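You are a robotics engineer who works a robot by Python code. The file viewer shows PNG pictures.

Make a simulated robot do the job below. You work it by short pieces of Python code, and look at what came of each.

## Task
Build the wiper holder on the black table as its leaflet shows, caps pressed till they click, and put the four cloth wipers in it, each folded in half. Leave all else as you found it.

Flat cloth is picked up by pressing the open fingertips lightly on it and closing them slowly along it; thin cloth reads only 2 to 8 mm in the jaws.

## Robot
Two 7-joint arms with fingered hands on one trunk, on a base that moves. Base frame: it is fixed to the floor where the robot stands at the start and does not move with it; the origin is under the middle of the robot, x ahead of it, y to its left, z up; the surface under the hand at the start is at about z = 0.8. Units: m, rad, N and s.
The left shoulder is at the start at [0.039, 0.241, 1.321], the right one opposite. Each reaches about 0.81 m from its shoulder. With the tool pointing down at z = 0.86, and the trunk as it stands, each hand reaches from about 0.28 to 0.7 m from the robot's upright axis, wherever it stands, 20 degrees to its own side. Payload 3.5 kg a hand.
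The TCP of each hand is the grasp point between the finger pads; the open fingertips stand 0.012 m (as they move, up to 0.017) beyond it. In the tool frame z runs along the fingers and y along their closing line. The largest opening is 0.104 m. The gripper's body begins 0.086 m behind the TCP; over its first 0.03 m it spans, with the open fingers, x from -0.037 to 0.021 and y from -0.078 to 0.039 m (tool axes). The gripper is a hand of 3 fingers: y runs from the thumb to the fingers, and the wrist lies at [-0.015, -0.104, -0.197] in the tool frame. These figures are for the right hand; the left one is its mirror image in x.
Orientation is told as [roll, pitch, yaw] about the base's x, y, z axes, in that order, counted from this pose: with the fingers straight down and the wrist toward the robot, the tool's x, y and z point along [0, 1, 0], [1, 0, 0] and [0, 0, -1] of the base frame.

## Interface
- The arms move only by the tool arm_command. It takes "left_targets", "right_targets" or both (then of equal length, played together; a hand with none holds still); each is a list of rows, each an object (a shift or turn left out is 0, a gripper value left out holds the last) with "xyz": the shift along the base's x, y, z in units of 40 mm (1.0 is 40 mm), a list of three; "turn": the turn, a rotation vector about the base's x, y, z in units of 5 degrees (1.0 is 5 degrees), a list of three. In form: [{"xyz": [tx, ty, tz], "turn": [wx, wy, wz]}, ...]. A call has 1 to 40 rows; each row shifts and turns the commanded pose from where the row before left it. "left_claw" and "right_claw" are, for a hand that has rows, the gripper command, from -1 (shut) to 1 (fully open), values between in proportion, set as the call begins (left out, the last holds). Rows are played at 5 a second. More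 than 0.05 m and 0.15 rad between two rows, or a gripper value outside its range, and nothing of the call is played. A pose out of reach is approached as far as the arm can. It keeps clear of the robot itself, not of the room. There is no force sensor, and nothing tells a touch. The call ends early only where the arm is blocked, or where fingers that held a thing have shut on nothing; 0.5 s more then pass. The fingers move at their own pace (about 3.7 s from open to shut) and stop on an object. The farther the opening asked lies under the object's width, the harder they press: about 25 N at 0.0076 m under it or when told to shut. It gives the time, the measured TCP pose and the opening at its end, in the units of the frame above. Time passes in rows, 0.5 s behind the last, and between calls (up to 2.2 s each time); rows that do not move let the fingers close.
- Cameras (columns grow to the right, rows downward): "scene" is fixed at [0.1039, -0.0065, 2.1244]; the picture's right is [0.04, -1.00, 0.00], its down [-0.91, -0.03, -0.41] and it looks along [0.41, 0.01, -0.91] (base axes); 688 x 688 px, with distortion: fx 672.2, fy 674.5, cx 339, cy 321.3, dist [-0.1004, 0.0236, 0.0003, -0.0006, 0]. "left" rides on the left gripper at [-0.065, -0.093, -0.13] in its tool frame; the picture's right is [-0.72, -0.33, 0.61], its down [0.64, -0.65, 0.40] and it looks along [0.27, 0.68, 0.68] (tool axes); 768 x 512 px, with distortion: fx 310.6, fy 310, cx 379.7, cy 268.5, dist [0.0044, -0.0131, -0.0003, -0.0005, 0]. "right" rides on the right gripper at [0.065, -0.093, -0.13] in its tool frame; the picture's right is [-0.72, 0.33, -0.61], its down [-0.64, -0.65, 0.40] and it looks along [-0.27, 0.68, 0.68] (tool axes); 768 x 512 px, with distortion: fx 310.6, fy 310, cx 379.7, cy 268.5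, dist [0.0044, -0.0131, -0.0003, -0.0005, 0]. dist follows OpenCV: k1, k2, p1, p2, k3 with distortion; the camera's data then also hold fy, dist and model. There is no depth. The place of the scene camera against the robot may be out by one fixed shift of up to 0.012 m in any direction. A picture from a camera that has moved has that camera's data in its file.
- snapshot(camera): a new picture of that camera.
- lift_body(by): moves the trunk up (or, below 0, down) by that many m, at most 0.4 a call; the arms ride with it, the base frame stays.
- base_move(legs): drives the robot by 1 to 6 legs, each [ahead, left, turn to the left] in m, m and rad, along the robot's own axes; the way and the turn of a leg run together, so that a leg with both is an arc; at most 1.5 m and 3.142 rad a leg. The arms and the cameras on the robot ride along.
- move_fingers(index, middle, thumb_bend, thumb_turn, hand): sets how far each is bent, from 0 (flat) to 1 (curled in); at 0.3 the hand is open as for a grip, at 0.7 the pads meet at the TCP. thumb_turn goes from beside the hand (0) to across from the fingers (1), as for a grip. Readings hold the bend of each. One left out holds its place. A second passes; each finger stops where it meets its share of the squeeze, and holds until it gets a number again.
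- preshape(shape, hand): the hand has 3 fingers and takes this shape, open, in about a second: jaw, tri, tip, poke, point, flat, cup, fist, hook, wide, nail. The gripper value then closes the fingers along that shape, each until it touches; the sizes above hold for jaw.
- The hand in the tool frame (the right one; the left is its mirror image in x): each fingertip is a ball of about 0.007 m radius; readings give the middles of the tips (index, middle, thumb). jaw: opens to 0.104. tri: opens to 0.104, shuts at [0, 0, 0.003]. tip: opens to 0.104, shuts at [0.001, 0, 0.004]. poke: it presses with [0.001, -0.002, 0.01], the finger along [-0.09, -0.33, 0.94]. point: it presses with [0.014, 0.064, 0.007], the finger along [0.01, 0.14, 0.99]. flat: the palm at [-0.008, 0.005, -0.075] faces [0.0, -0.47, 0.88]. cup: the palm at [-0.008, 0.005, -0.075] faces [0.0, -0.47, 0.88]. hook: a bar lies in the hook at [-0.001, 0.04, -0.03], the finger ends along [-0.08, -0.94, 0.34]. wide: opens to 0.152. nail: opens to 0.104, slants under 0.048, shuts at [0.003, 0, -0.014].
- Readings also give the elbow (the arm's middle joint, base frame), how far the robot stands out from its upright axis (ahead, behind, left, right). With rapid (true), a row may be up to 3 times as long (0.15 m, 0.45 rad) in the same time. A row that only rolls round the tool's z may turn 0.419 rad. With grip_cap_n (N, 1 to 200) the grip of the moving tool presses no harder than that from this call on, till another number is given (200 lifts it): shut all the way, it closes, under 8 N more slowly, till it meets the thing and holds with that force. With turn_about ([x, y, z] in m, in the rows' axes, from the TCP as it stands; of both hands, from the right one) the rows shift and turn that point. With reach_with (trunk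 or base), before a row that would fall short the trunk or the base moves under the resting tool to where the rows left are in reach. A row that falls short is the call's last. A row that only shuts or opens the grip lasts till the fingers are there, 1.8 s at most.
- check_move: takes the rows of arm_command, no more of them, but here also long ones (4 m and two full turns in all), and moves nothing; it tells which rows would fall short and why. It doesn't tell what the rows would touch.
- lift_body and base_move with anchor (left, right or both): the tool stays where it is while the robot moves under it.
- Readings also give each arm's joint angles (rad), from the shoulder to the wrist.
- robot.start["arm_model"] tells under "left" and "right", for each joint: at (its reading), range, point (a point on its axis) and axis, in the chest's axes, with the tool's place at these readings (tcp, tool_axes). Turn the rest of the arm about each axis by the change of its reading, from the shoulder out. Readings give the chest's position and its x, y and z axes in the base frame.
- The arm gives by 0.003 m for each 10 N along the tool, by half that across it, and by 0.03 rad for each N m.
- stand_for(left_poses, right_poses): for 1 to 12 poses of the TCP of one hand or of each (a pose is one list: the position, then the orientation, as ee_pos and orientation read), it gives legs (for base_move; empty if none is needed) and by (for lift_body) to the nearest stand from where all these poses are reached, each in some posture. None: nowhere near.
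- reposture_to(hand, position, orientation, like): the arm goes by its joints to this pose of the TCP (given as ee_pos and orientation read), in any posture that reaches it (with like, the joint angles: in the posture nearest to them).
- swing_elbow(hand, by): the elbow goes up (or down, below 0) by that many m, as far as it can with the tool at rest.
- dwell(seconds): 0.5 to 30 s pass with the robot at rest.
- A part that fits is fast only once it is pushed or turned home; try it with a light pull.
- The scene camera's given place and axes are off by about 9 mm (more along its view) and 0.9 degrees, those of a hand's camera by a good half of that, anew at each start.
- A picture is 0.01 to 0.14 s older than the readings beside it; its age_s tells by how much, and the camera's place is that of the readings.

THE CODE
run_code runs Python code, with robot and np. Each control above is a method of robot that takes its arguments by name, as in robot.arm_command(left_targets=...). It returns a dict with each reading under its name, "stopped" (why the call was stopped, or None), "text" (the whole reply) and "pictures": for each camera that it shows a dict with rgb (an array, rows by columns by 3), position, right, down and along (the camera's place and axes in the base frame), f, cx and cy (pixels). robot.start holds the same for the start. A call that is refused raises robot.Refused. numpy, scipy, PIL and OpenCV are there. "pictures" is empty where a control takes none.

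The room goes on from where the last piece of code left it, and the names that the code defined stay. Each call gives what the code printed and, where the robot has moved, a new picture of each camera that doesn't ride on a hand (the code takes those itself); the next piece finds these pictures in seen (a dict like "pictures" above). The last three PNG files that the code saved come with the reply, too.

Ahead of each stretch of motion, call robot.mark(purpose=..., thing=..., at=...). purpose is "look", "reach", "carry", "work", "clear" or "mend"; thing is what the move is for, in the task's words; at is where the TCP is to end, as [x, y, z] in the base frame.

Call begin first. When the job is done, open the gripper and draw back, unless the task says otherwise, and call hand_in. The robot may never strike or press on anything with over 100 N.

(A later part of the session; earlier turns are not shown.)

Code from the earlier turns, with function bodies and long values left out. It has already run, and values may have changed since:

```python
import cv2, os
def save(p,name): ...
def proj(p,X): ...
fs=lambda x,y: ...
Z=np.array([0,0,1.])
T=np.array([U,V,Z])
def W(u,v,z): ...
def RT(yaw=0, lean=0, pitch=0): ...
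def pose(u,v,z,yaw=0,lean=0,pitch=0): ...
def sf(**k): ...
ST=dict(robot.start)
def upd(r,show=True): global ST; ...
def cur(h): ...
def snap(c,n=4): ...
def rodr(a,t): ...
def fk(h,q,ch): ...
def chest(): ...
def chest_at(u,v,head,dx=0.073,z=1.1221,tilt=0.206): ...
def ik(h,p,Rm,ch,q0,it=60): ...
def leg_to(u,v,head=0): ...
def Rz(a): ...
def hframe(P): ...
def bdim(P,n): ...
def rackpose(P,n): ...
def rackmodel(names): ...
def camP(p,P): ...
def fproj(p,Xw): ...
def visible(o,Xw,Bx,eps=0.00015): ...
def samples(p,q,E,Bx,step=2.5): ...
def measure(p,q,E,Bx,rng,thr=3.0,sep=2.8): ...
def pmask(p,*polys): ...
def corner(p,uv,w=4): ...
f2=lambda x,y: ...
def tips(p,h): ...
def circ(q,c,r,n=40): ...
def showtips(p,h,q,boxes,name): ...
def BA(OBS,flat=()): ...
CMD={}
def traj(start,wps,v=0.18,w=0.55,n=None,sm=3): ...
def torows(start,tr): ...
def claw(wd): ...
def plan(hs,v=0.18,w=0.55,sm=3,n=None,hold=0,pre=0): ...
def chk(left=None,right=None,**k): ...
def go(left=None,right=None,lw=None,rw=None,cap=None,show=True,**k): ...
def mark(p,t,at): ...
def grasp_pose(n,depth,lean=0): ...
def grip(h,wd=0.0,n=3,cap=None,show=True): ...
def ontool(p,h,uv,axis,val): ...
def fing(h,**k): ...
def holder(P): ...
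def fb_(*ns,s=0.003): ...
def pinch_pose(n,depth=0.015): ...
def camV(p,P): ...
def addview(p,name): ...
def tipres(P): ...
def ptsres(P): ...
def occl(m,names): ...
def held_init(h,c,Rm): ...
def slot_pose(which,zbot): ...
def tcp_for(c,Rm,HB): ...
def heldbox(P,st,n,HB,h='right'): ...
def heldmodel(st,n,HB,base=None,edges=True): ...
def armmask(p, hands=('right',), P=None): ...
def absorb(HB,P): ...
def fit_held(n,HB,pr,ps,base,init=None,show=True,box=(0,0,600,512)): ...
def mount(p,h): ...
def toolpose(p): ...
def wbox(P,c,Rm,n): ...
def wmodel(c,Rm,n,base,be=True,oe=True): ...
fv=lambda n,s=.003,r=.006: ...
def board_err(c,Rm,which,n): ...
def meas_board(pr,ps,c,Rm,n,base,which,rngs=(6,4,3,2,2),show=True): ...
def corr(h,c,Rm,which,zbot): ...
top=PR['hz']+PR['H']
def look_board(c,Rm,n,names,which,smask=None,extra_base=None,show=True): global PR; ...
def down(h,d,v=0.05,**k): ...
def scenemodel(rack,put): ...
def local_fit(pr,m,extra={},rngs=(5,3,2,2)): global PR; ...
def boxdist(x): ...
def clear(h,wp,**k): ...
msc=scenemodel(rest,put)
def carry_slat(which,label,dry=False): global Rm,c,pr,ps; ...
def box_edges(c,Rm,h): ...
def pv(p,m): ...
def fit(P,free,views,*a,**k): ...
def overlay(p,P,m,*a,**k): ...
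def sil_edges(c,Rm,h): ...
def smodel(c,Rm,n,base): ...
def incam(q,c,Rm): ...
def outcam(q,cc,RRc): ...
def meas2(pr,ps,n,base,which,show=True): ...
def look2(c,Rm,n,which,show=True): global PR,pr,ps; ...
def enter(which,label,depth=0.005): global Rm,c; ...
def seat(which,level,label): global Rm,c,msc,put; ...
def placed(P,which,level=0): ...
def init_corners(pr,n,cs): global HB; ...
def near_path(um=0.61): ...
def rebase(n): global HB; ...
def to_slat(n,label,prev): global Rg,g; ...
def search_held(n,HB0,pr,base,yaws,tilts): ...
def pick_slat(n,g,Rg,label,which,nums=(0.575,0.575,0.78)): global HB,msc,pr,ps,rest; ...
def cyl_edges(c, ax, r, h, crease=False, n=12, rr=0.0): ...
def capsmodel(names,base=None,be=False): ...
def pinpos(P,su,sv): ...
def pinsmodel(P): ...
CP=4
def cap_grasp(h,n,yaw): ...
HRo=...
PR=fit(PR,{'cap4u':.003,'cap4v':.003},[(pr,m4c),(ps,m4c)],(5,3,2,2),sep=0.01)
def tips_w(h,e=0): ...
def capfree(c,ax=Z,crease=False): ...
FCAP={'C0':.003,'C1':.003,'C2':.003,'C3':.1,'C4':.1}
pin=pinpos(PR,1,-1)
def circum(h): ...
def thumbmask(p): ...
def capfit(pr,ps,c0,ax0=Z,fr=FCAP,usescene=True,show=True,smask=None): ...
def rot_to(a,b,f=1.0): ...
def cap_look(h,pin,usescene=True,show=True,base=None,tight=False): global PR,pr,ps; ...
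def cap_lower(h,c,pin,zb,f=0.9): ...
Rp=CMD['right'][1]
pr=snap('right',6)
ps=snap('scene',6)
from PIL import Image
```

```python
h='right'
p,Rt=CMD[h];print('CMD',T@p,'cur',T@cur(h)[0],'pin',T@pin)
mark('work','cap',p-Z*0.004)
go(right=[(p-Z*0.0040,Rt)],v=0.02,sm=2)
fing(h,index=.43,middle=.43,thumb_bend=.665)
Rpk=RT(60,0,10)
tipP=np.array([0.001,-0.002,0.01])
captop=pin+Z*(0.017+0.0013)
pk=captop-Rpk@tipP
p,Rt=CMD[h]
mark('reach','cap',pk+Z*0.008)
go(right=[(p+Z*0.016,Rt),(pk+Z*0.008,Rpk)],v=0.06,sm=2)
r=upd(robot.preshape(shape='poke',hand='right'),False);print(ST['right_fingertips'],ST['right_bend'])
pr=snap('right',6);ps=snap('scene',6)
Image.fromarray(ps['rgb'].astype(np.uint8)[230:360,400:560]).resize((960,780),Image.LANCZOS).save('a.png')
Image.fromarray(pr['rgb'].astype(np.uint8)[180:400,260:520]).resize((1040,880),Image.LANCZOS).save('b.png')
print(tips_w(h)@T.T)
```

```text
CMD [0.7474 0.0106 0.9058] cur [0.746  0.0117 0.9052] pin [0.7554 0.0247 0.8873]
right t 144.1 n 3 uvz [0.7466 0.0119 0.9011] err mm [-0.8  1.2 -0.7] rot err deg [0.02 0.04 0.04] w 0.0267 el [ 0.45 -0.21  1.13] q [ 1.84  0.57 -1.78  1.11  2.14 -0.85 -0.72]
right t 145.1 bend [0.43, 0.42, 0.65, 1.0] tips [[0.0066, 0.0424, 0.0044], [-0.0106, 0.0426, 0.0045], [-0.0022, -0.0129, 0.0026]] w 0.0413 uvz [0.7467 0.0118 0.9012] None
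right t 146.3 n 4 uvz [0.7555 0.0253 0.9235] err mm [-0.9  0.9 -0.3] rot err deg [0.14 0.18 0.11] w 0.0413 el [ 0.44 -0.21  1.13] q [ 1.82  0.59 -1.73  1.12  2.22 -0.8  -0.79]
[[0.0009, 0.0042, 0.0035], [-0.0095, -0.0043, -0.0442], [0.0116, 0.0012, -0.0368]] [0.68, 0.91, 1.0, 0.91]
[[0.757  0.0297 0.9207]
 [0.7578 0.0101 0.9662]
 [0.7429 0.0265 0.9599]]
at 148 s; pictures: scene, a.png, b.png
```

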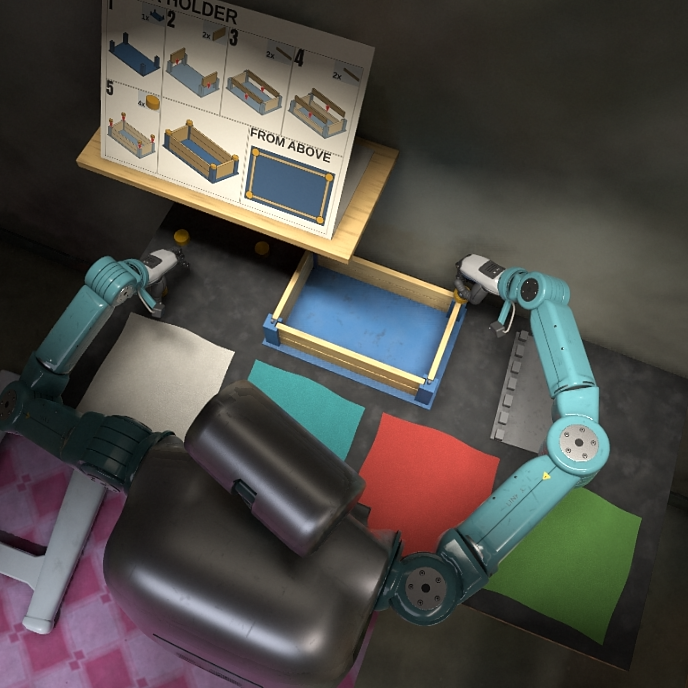

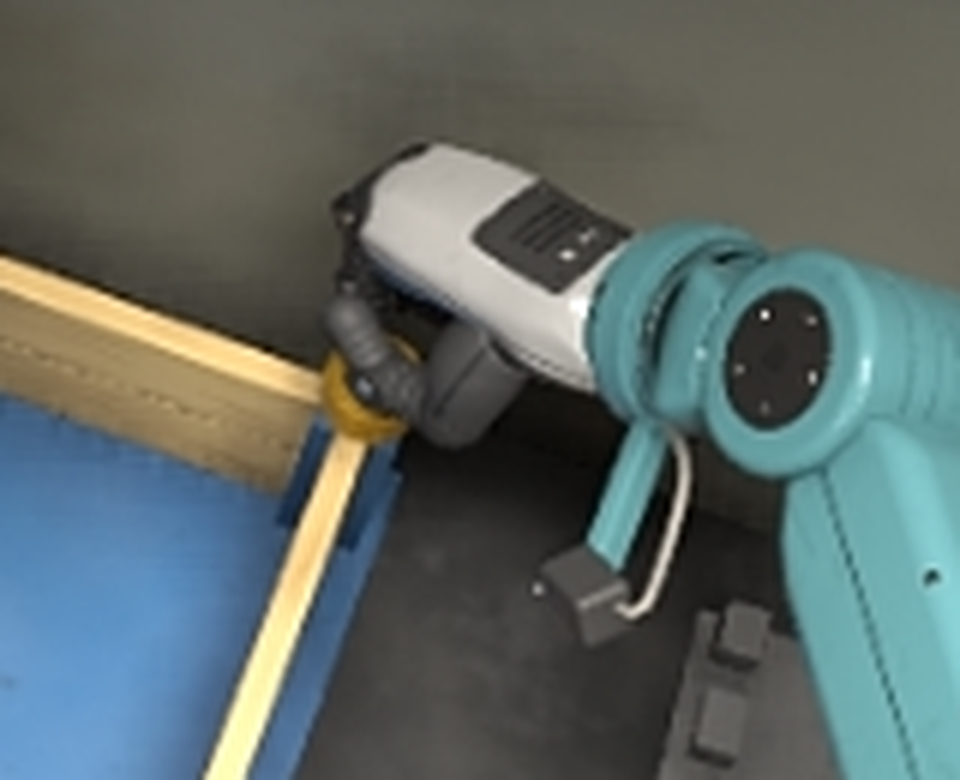

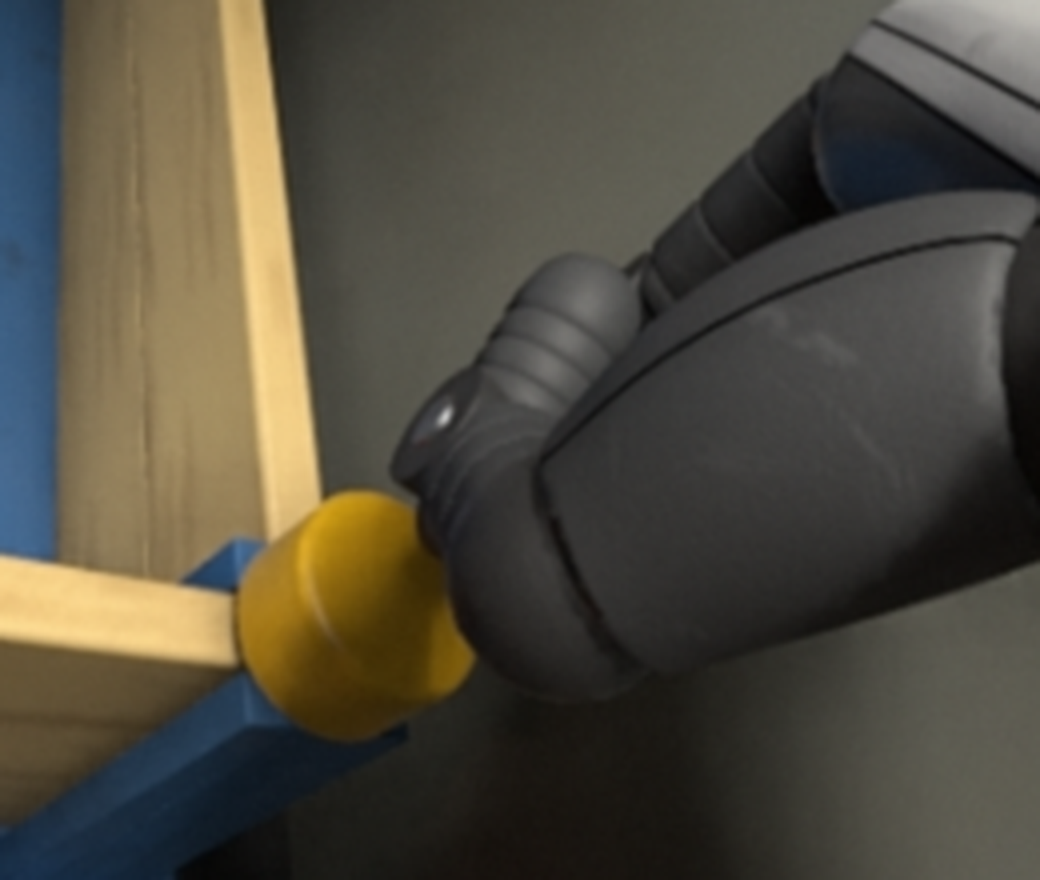

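```python
HRk=[(356,300),(364,280),(383,256),(392,243),(420,232),(450,200),(470,178),(490,168),(600,184),(768,205),(768,512),(655,512),(645,445),(560,392),(530,330),(425,352),(400,358),(380,350),(368,330),(362,308)]
def cap_on(h,pin,poly,base=None,show=True,z0=0.001,tight=True):
    global pr,ps,PR
    pr=snap(h,8)
    pmask(pr,poly);m0=pr['mask'].copy();c0=pin+Z*z0
    q=camV(pr,PR);uv,_=fproj(q,circ(q,c0+Z*0.008,0.022));cv2.fillConvexPoly(pr['mask'],uv.astype(np.int32),1)
    e=local_fit(pr,base or msc);print('view err',np.round(e*1e3,2))
    prn=dict(pr);prn['mask']=m0
    mf=capfree(c0,Z);zz={k:0 for k in FCAP};fr={'C0':.0004,'C1':.0004,'C2':.002,'C3':.01,'C4':.01}
    P=fit(PR,fr,[(prn,mf)],(5,3,2,2),mean=zz,sep=0.01,verbose=False)
    c=c0+W(P['C0'],P['C1'],P['C2']);print('cap bottom from post top mm',np.round(T@(c-pin)*1e3,2),'tilt',np.round(np.degrees([P['C3'],P['C4']]),1))
    if show:
        cx,cy=proj(camV(pr,PR),c).astype(int);overlay(prn,P,mf,(cx-55,cy-70,cx+65,cy+50),7,'a.png',0.6)
    return c,e
c_b,e=cap_on('right',pin,HRk);pr_before=pr
print(ST['right_fingertips'])
```

```text
n,med [(971, 0.32)] extra rms None
V43x0=0.2(0.4), V43x1=-0.3(0.2), V43x2=-1.2(0.2), V43x3=-0.5(0.9), V43x4=-2.5(1.4), V43x5=-0.1(0.8)
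view err [ 0.15 -0.3  -1.19]
cap bottom from post top mm [-0.52 -0.21  1.59] tilt [-0.2  0.2]
[[0.0009, 0.0042, 0.0035], [-0.0095, -0.0043, -0.0442], [0.0116, 0.0012, -0.0368]]
at 148 s; pictures: a.png
```

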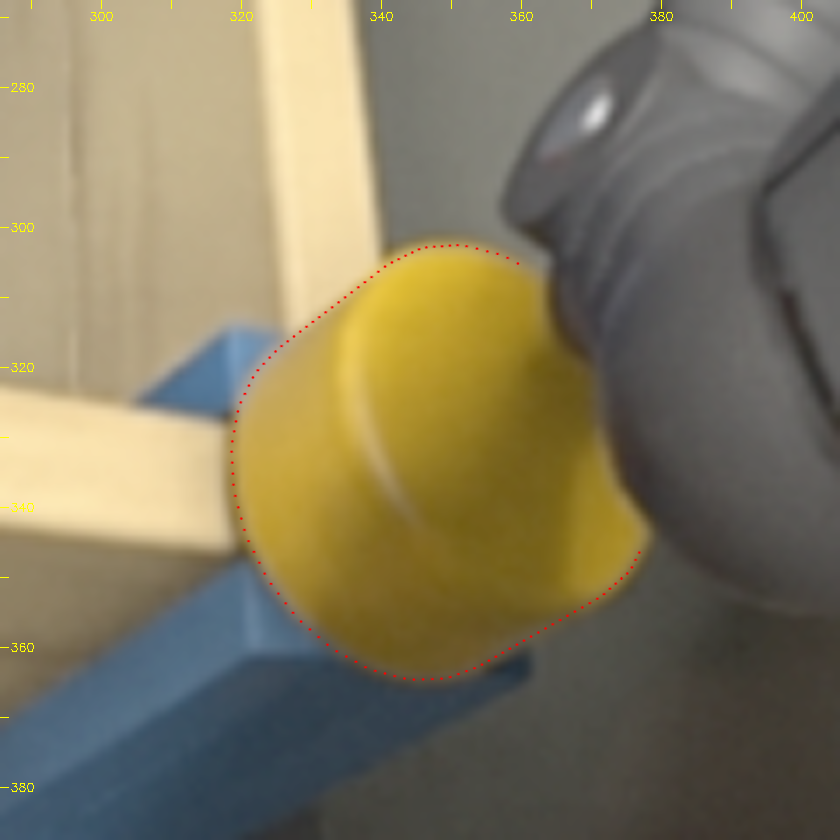

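```python
h='right'
p,Rt=CMD[h];tp=tips_w(h,e)[0]
d=pin-tp;d[2]=0
gap=tp[2]-0.007-(c_b[2]+PR['ch']);print('gap',gap,'d',T@d,PR['ch'])
p1=p+d-Z*(gap-0.001);p2=p+d-Z*(gap+0.011)
mark('work','cap',p2)
go(right=[(p1,Rt,0.03),(p2,Rt,0.012)],sm=2)
print(ST['right_fingertips'],ST['right_bend'],T@tips_w(h)[0])
pr=snap('right',6)
Image.fromarray(pr['rgb'].astype(np.uint8)[180:400,260:520]).resize((1040,880),Image.LANCZOS).save('b.png')
```

```text
gap 0.006884949955048847 d [-0.0018 -0.0048  0.    ] 0.016706010718810796
right t 149.8 n 8 uvz [0.7541 0.0225 0.9163] err mm [-0.5  2.9 10.4] rot err deg [ 0.72 -0.29 -0.02] w 0.0 el [ 0.44 -0.21  1.12] q [ 1.79  0.6  -1.71  1.12  2.21 -0.79 -0.81]
[[0.0019, 0.0, 0.0028], [-0.0091, -0.004, -0.0477], [0.0059, -0.0034, -0.0411]] [0.71, 0.93, 1.0, 1.0] [0.7528 0.0239 0.9136]
at 150 s; pictures: scene, b.png
```

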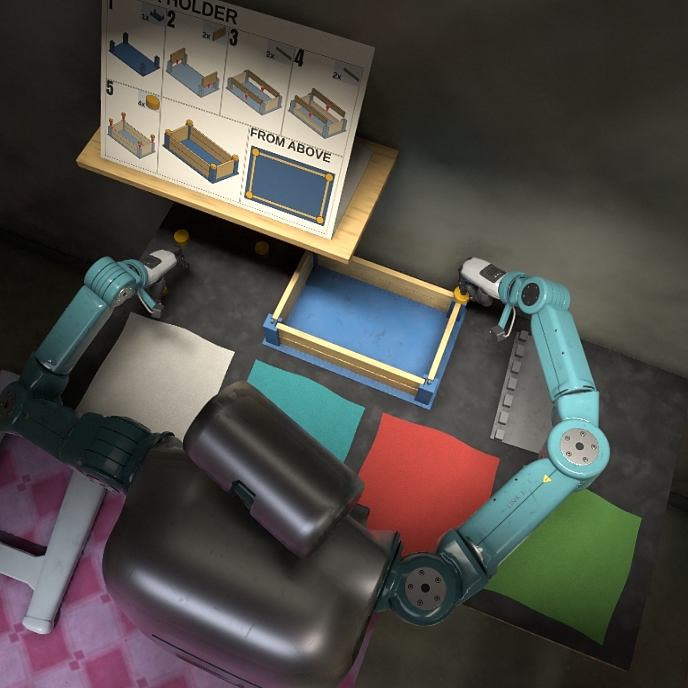

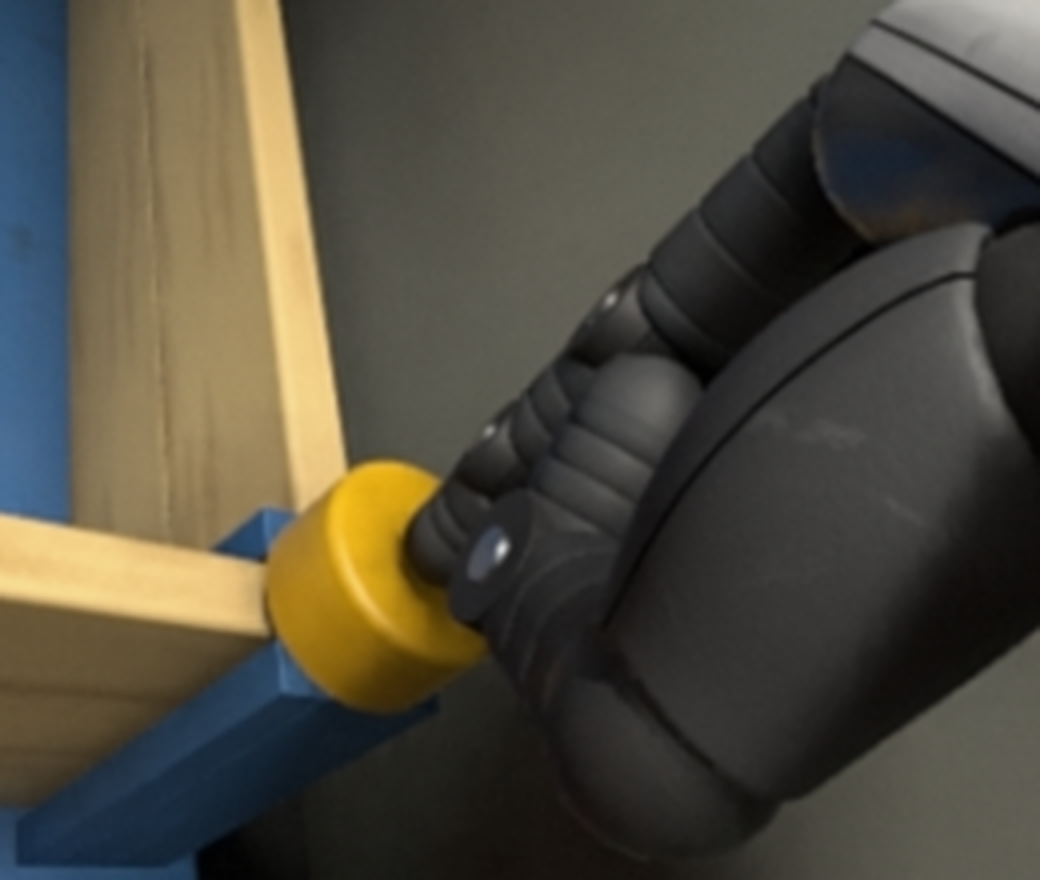

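```python
HRk2=[(359,312),(366,298),(376,284),(392,268),(408,250),(430,226),(450,200),(470,178),(490,168),(600,184),(768,205),(768,512),(655,512),(645,445),(560,392),(530,330),(470,380),(425,398),(398,385),(380,342),(370,334),(361,324)]
c_a,e2=cap_on('right',pin,HRk2)
print(T@tips_w('right',e2)[0], (tips_w('right',e2)[0][2]-0.007-PR['ch']-top)*1e3)
```

```text
n,med [(986, 0.29)] extra rms None
V44x0=0.4(0.4), V44x1=-0.1(0.2), V44x2=-1.0(0.2), V44x3=-0.7(0.8), V44x4=-1.4(1.4), V44x5=-0.8(0.8)
view err [ 0.36 -0.13 -1.03]
cap bottom from post top mm [-0.25 -0.05  0.51] tilt [-0.2  0.5]
[0.7531 0.0239 0.9125] 1.5041672902827985
at 150 s; pictures: a.png
```

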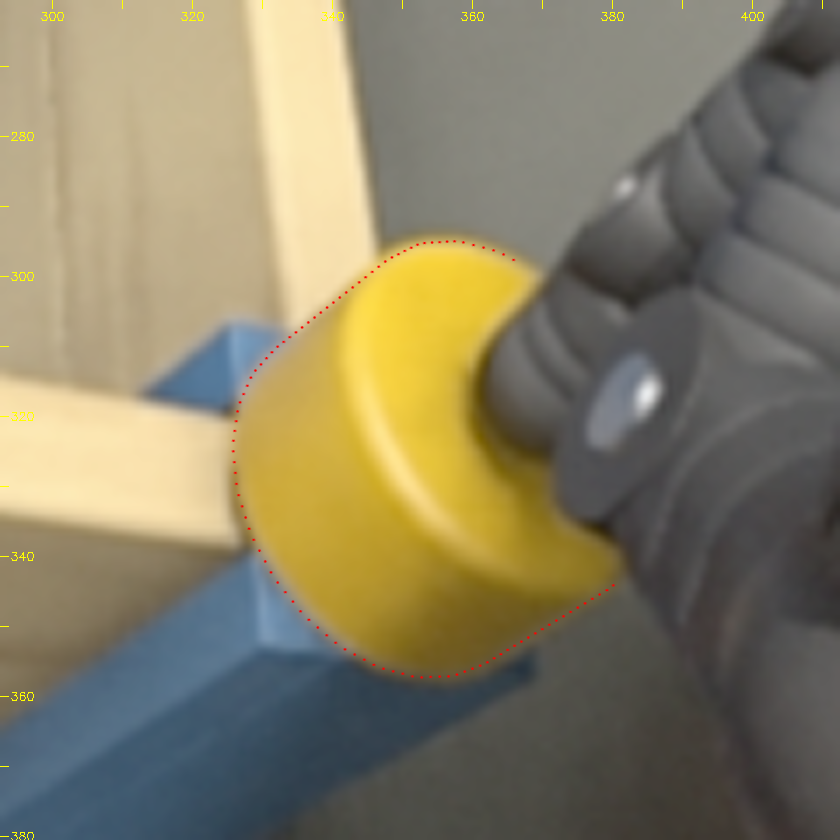

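```python
p,Rt=CMD[h]
go(right=[(p-Z*0.003,Rt,0.012)],sm=1)
print(ST['right_fingertips'],ST['right_bend'],T@tips_w(h)[0])
c_a2,e2=cap_on('right',pin,HRk2)
```

```text
right t 150.4 n 2 uvz [0.7545 0.0226 0.9153] err mm [-0.1  3.  12.4] rot err deg [ 0.87 -0.5  -0.04] w 0.0 el [ 0.44 -0.21  1.12] q [ 1.79  0.6  -1.71  1.12  2.21 -0.78 -0.81]
[[0.0019, -0.0018, 0.0019], [-0.0091, -0.004, -0.0477], [0.0059, -0.0034, -0.0411]] [0.71, 0.93, 1.0, 1.0] [0.7522 0.0224 0.9131]
n,med [(983, 0.3)] extra rms None
V45x0=0.3(0.4), V45x1=-0.1(0.2), V45x2=-1.1(0.2), V45x3=-1.1(0.8), V45x4=-1.1(1.4), V45x5=-0.7(0.8)
view err [ 0.29 -0.11 -1.15]
cap bottom from post top mm [-0.54 -0.15 -0.03] tilt [-0.2  0.1]
at 150 s; pictures: scene, a.png
```

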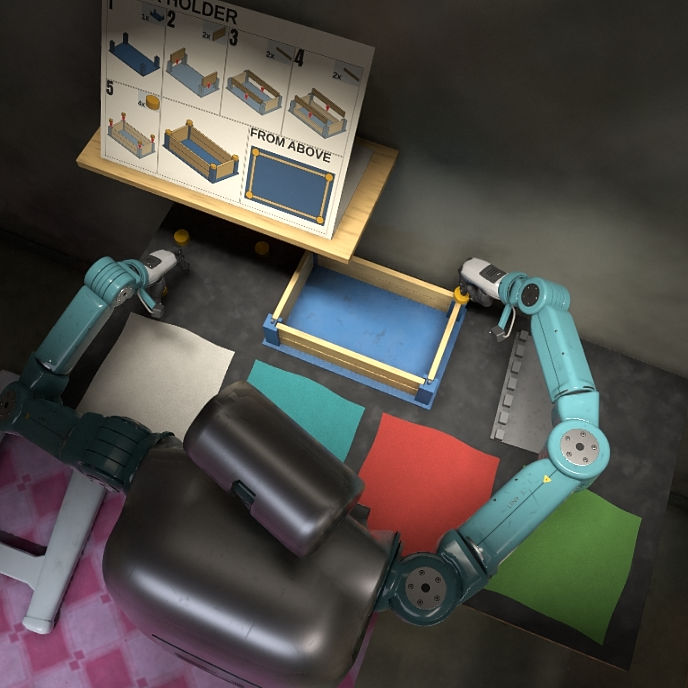

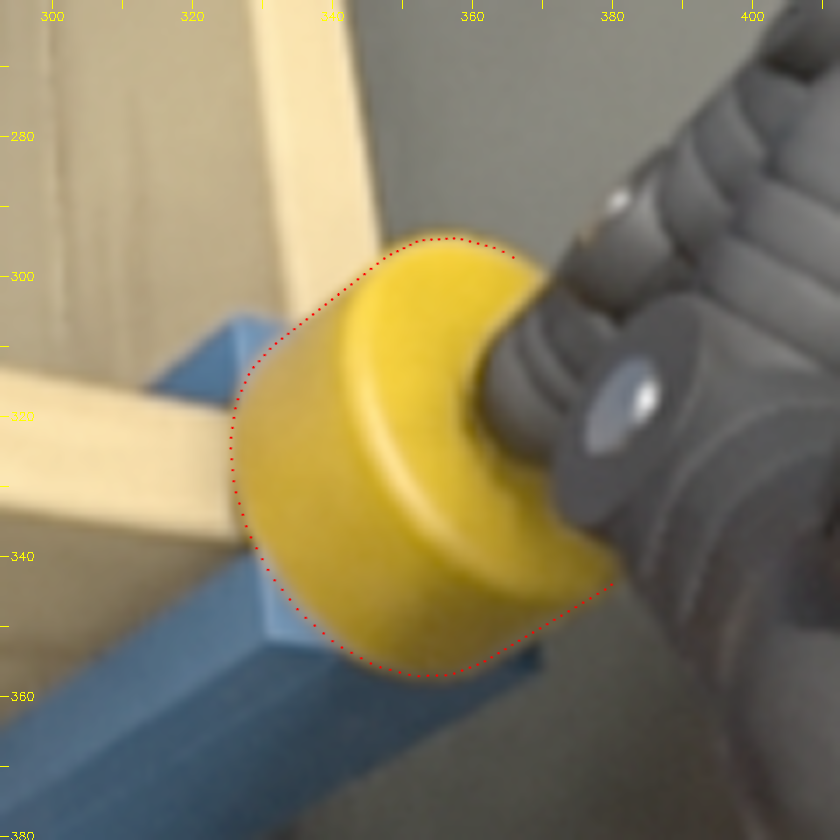

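```python
p,Rt=CMD[h]
Rp=RT(60,0,CP)
off=Rp@np.array([-0.0006,0.0143,0.0]);off[2]=0
pg=pin-off+Z*0.0125+W(0.001,-0.001,0.0015)
pa=pg+Z*0.0195
mark('work','cap',pa)
go(right=[(p+Z*0.018,Rt,0.05),(pa,Rp,0.05)],sm=2)
c_a3,e2=cap_on('right',pin,HRk2)
print(T@tips_w(h)[0])
```

```text
right t 151.7 n 4 uvz [0.7479 0.013  0.9205] err mm [-0.9  1.3 -0.3] rot err deg [ 0.41 -0.11 -0.03] w 0.0 el [ 0.45 -0.21  1.13] q [ 1.86  0.58 -1.76  1.11  2.15 -0.87 -0.72]
n,med [(994, 0.32)] extra rms None
V46x0=0.4(0.4), V46x1=-0.2(0.2), V46x2=-1.0(0.2), V46x3=-0.0(0.9), V46x4=-2.6(1.4), V46x5=-0.5(0.8)
view err [ 0.43 -0.17 -0.96]
cap bottom from post top mm [-0.49 -0.24  0.03] tilt [-0.3  0.2]
[0.7466 0.0148 0.9179]
at 152 s; pictures: scene, a.png
```

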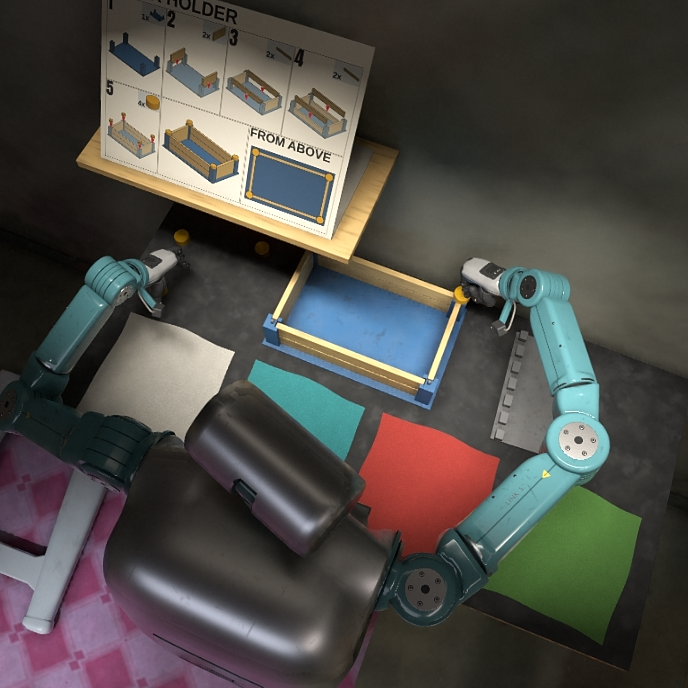

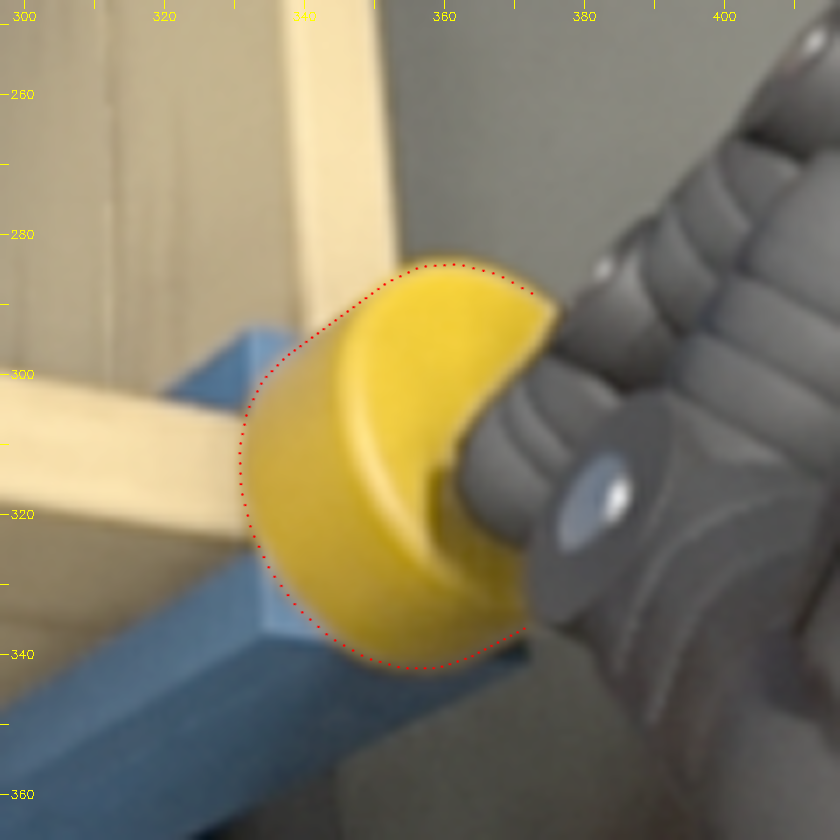

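```python
mark('work','cap',pg)
fing(h,index=.43,middle=.43,thumb_bend=.665,thumb_turn=1.0)
```

```text
right t 153.0 bend [0.5, 0.74, 0.84, 1.0] tips [[0.0045, 0.0261, 0.0084], [-0.0099, 0.013, -0.017], [0.003, 0.0007, -0.0085]] w 0.0152 uvz [0.7479 0.013  0.9201] None
at 153 s; pictures: scene
```

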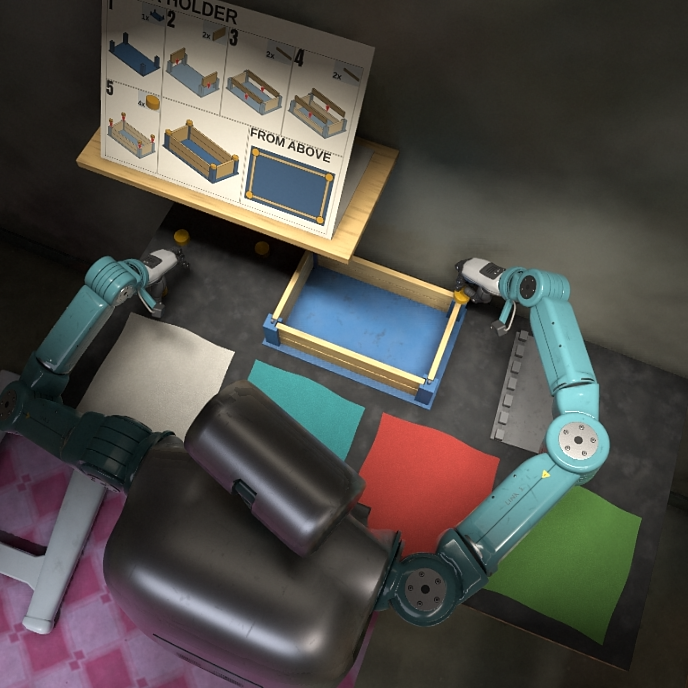

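```python
r=robot.snapshot(camera='right');print([k for k in r.keys()])
if 'right_bend' in r:
    upd(r,False);print(ST['time'],ST['right_bend'],ST['right_fingertips'])
Image.fromarray(r['pictures']['right']['rgb'].astype(np.uint8)[180:400,260:520]).resize((1040,880),Image.LANCZOS).save('b.png')
```

```text
['stopped', 'text', 'taken', 'pictures']
at 153 s; pictures: b.png
```

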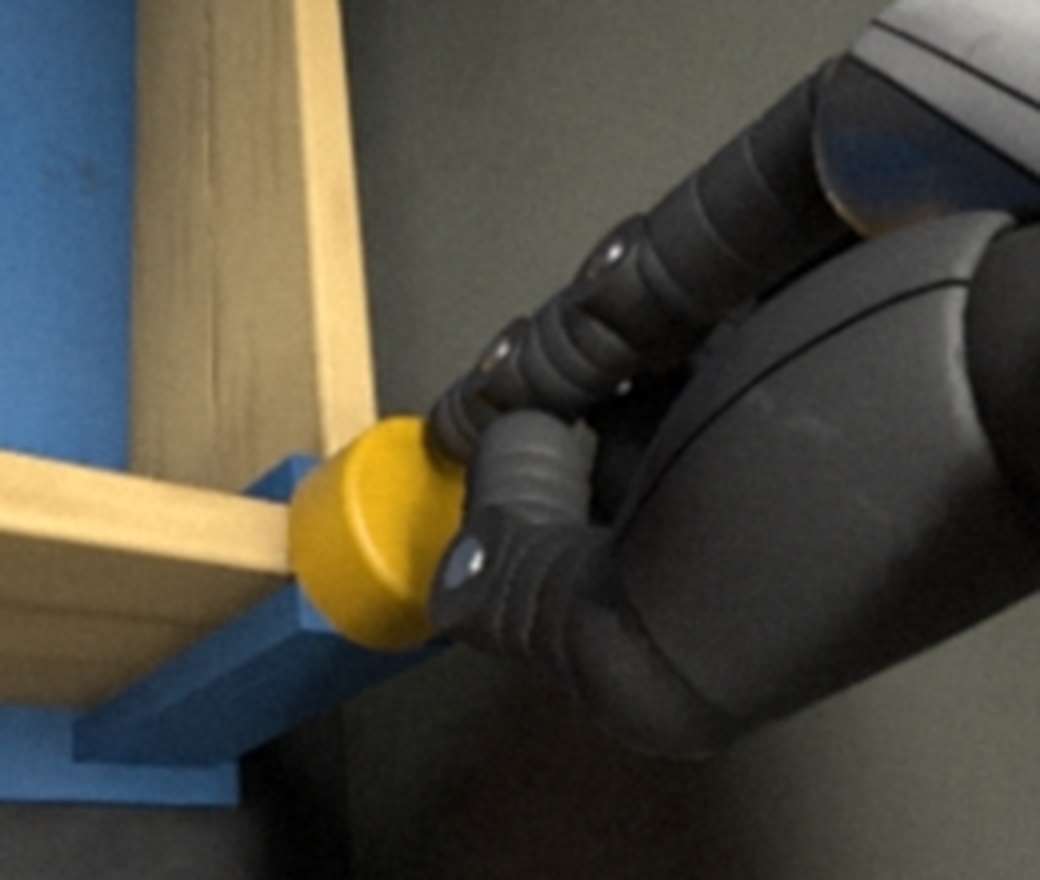

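```python
upd(robot.dwell(seconds=1.2),False);print(ST['time'],ST['right_bend'],ST['right_fingertips'])
t=np.array(ST['right_fingertips'])
if t[0,1]>0.039 and t[1,1]>0.039 and t[2,1]<-0.011:
    go(right=[(pg,Rp)],v=0.05,sm=2)
    fing(h,index=.49,middle=.49,thumb_bend=.755)
    print(circum(h))
    pr0=snap('right',8);p0=cur(h)[0]
    go(right=[(pg+Z*0.003,Rp)],v=0.015,sm=1)
    print(ST['right_fingertips'])
    pr1=snap('right',8)
    save(np.hstack([cv2.resize(x['rgb'][230:380,280:420].astype(np.uint8),None,fx=5,fy=5,interpolation=cv2.INTER_CUBIC) for x in(pr0,pr1)]),'b.png')
```

```text
154.2 [0.37, 0.5, 0.66, 1.0] [[0.0063, 0.0487, 0.0056], [-0.0106, 0.0355, -0.0002], [0.0, -0.0129, 0.0028]]
at 154 s; pictures: scene
```

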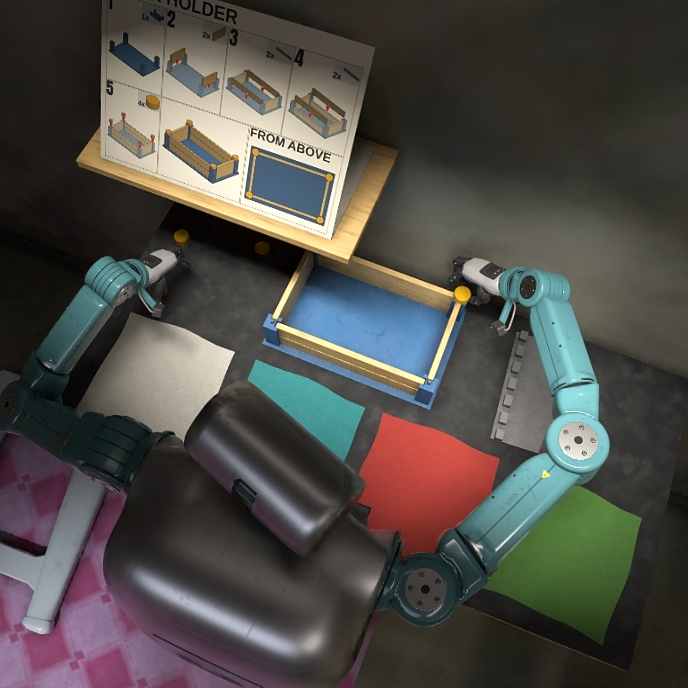

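```python
go(right=[(pg,Rp)],v=0.04,sm=2,pre=2);print(ST['right_bend'],ST['right_fingertips'])
fing(h,index=.49,middle=.49,thumb_bend=.755)
print(circum(h))
pr0=snap('right',8);p0=cur(h)[0]
Image.fromarray(pr0['rgb'].astype(np.uint8)[180:400,260:520]).resize((1040,880),Image.LANCZOS).save('b.png')
```

```text
right t 155.7 n 6 uvz [0.7481 0.0124 0.9008] err mm [-0.7  0.7 -0.5] rot err deg [ 0.41 -0.11 -0.03] w 0.0409 el [ 0.45 -0.21  1.13] q [ 1.83  0.57 -1.79  1.1   2.17 -0.84 -0.76]
[0.43, 0.43, 0.67, 1.0] [[0.0062, 0.0419, 0.0039], [-0.0106, 0.0415, 0.0038], [0.0, -0.0129, 0.0028]]
right t 156.9 bend [0.47, 0.49, 0.75, 1.0] tips [[0.0063, 0.0376, 0.004], [-0.0102, 0.035, 0.004], [0.0009, -0.0047, 0.0025]] w 0.0271 uvz [0.7467 0.0101 0.8996] None
(array([0.0011, 0.0168]), np.float64(0.02146676716131589))
at 157 s; pictures: scene, b.png
```

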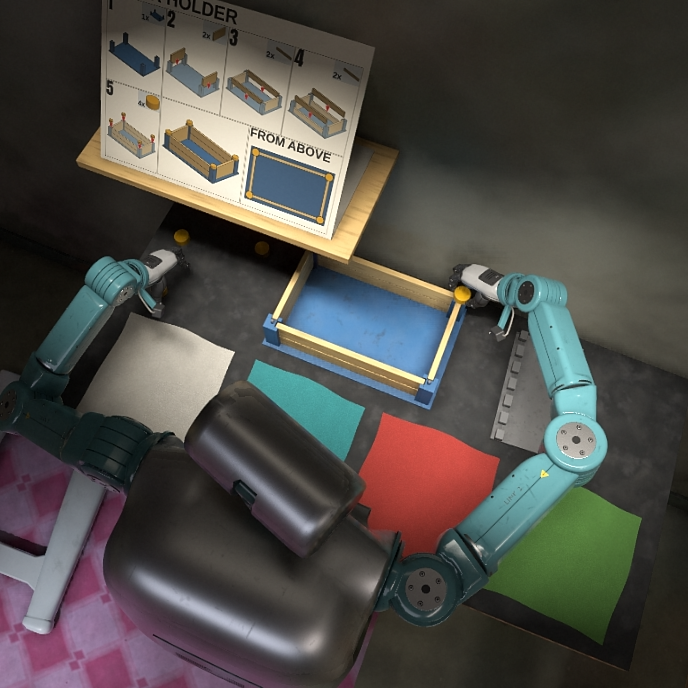

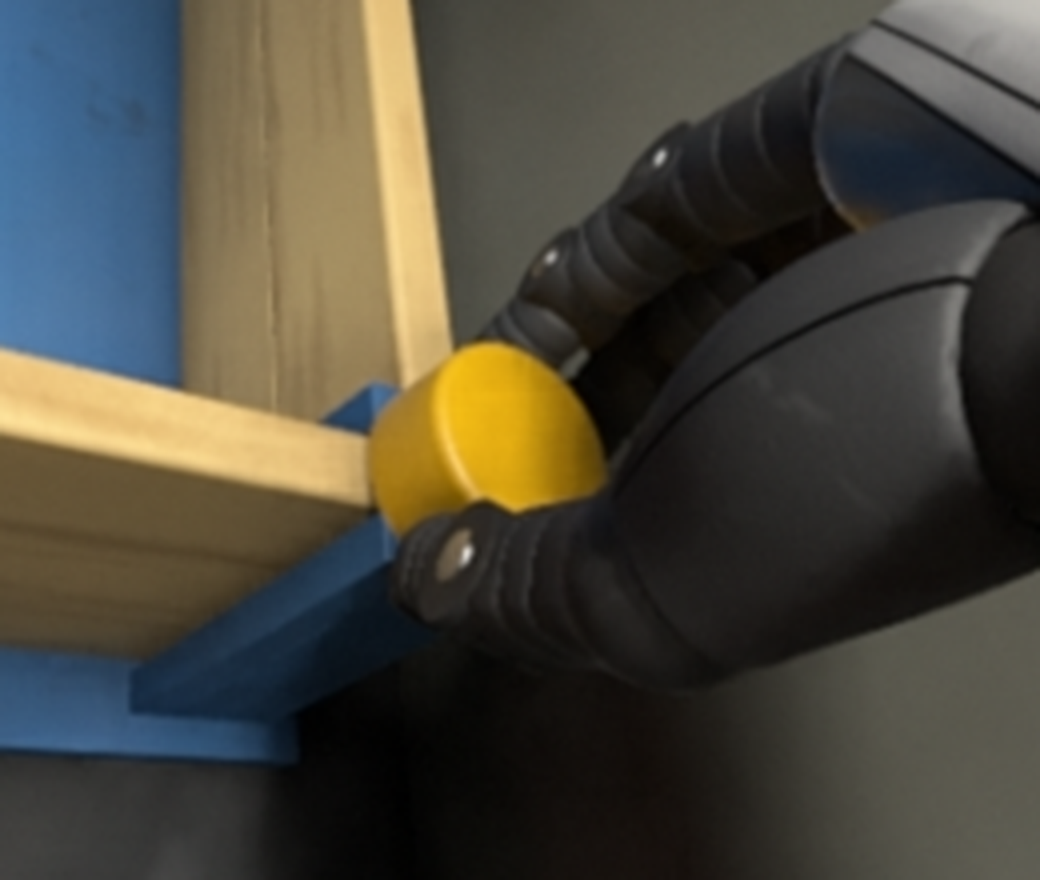

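```python
go(right=[(pg+Z*0.003+W(-0.001,-0.0015,0),Rp)],v=0.015,sm=1)
print(ST['right_fingertips'])
pr1=snap('right',8)
save(np.hstack([cv2.resize(x['rgb'][230:380,280:420].astype(np.uint8),None,fx=5,fy=5,interpolation=cv2.INTER_CUBIC) for x in(pr0,pr1)]),'b.png')
```

```text
right t 157.5 n 2 uvz [0.7465 0.0102 0.9   ] err mm [-1.3 -0.  -4.3] rot err deg [-0.1   0.26  0.08] w 0.0271 el [ 0.45 -0.21  1.13] q [ 1.83  0.58 -1.79  1.11  2.17 -0.84 -0.75]
[[0.0063, 0.0376, 0.004], [-0.0112, 0.0331, 0.0044], [0.0009, -0.0047, 0.0025]]
at 158 s; pictures: scene, b.png
```

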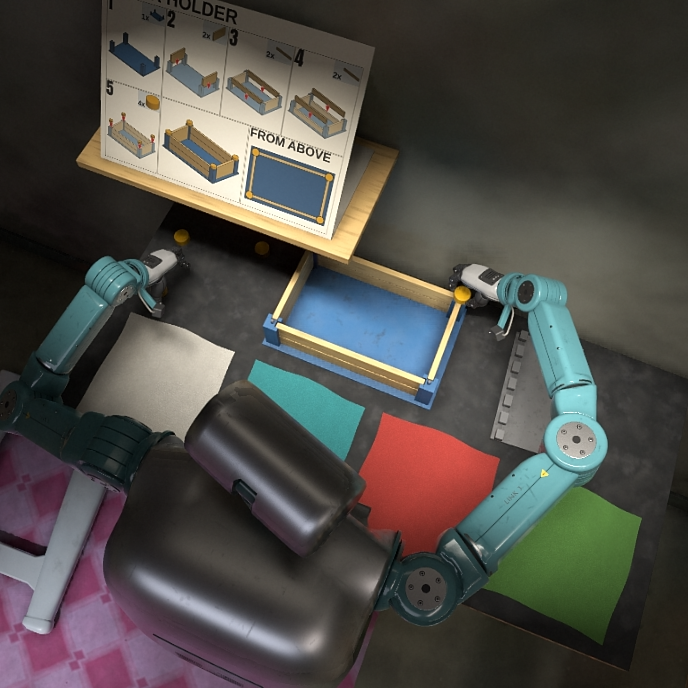

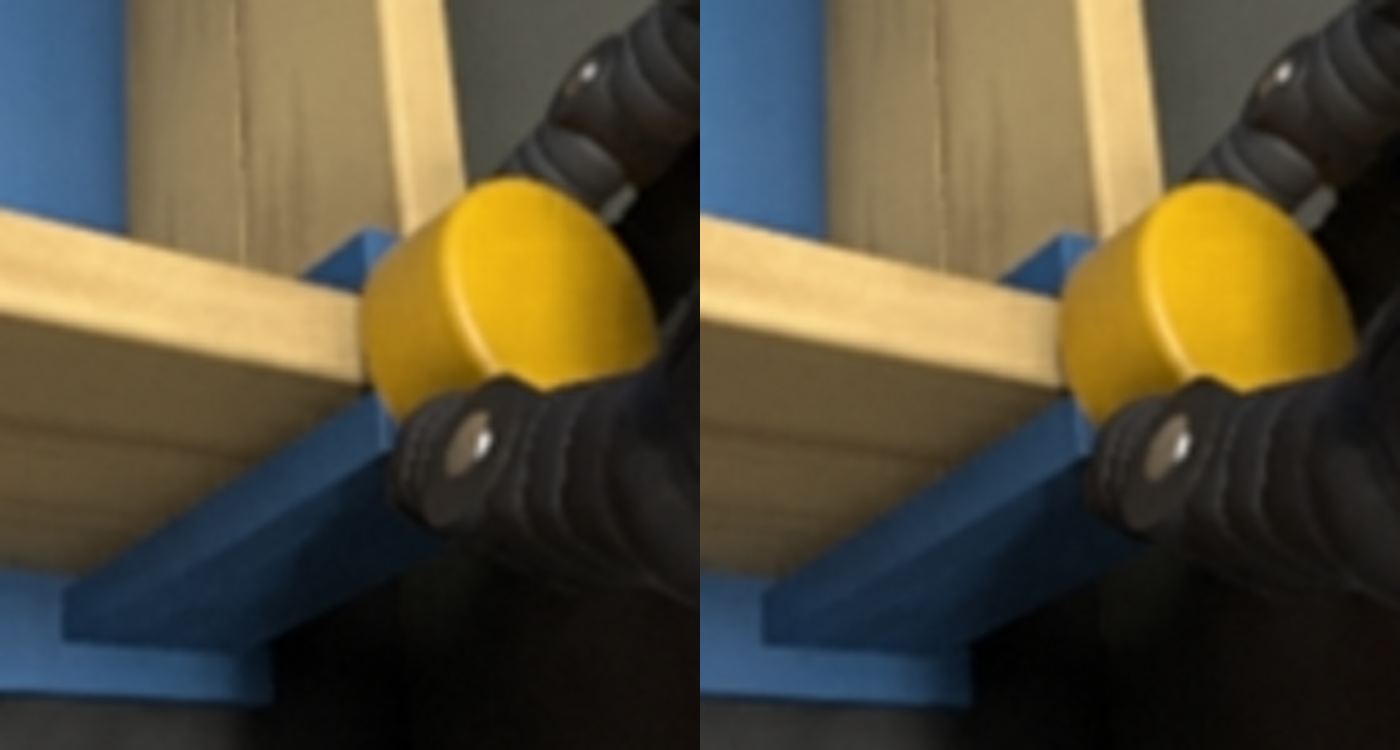

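```python
mark('clear','cap',pg)
fing('right',index=.42,middle=.42,thumb_bend=.66)
mark('reach','cap',cap_grasp('left','cap1',-30)[0])
fing('left',index=.40,middle=.40,thumb_bend=.68)
pl=snap('left',6);pr=snap('right',6)
overlay(pl,PR,capsmodel(['cap1','cap2','cap3'],msc),(0,0,768,512),2,'a.png',0.6)
HRq=HRo
c_a3,e2=cap_on('right',pin,[(372,262),(392,228),(430,198),(465,180),(490,170),(600,184),(768,205),(768,512),(655,512),(645,445),(560,392),(530,330),(450,375),(415,378),(375,360),(352,340),(356,315),(380,305),(408,303),(412,285),(400,268),(385,262)],show=False)
```

```text
right t 158.6 bend [0.42, 0.41, 0.67, 1.0] tips [[0.0064, 0.0436, 0.0041], [-0.0107, 0.0441, 0.0035], [0.0, -0.0144, 0.0033]] w 0.0439 uvz [0.7473 0.0116 0.9035] None
left t 159.6 bend [0.3, 0.4, 0.69, 0.98] tips [[-0.006, 0.0577, 0.0029], [0.0112, 0.0466, 0.0038], [-0.0064, -0.0122, 0.0044]] w 0.0554 uvz [0.5513 0.589  0.8686] None
n,med [(991, 0.34)] extra rms None
V47x0=0.2(0.4), V47x1=-0.1(0.2), V47x2=-0.9(0.2), V47x3=-0.6(0.9), V47x4=-1.9(1.4), V47x5=-0.6(0.8)
view err [ 0.23 -0.1  -0.95]
cap bottom from post top mm [-0.44  0.11  0.12] tilt [-0.4 -0.2]
at 160 s; pictures: scene, a.png
```

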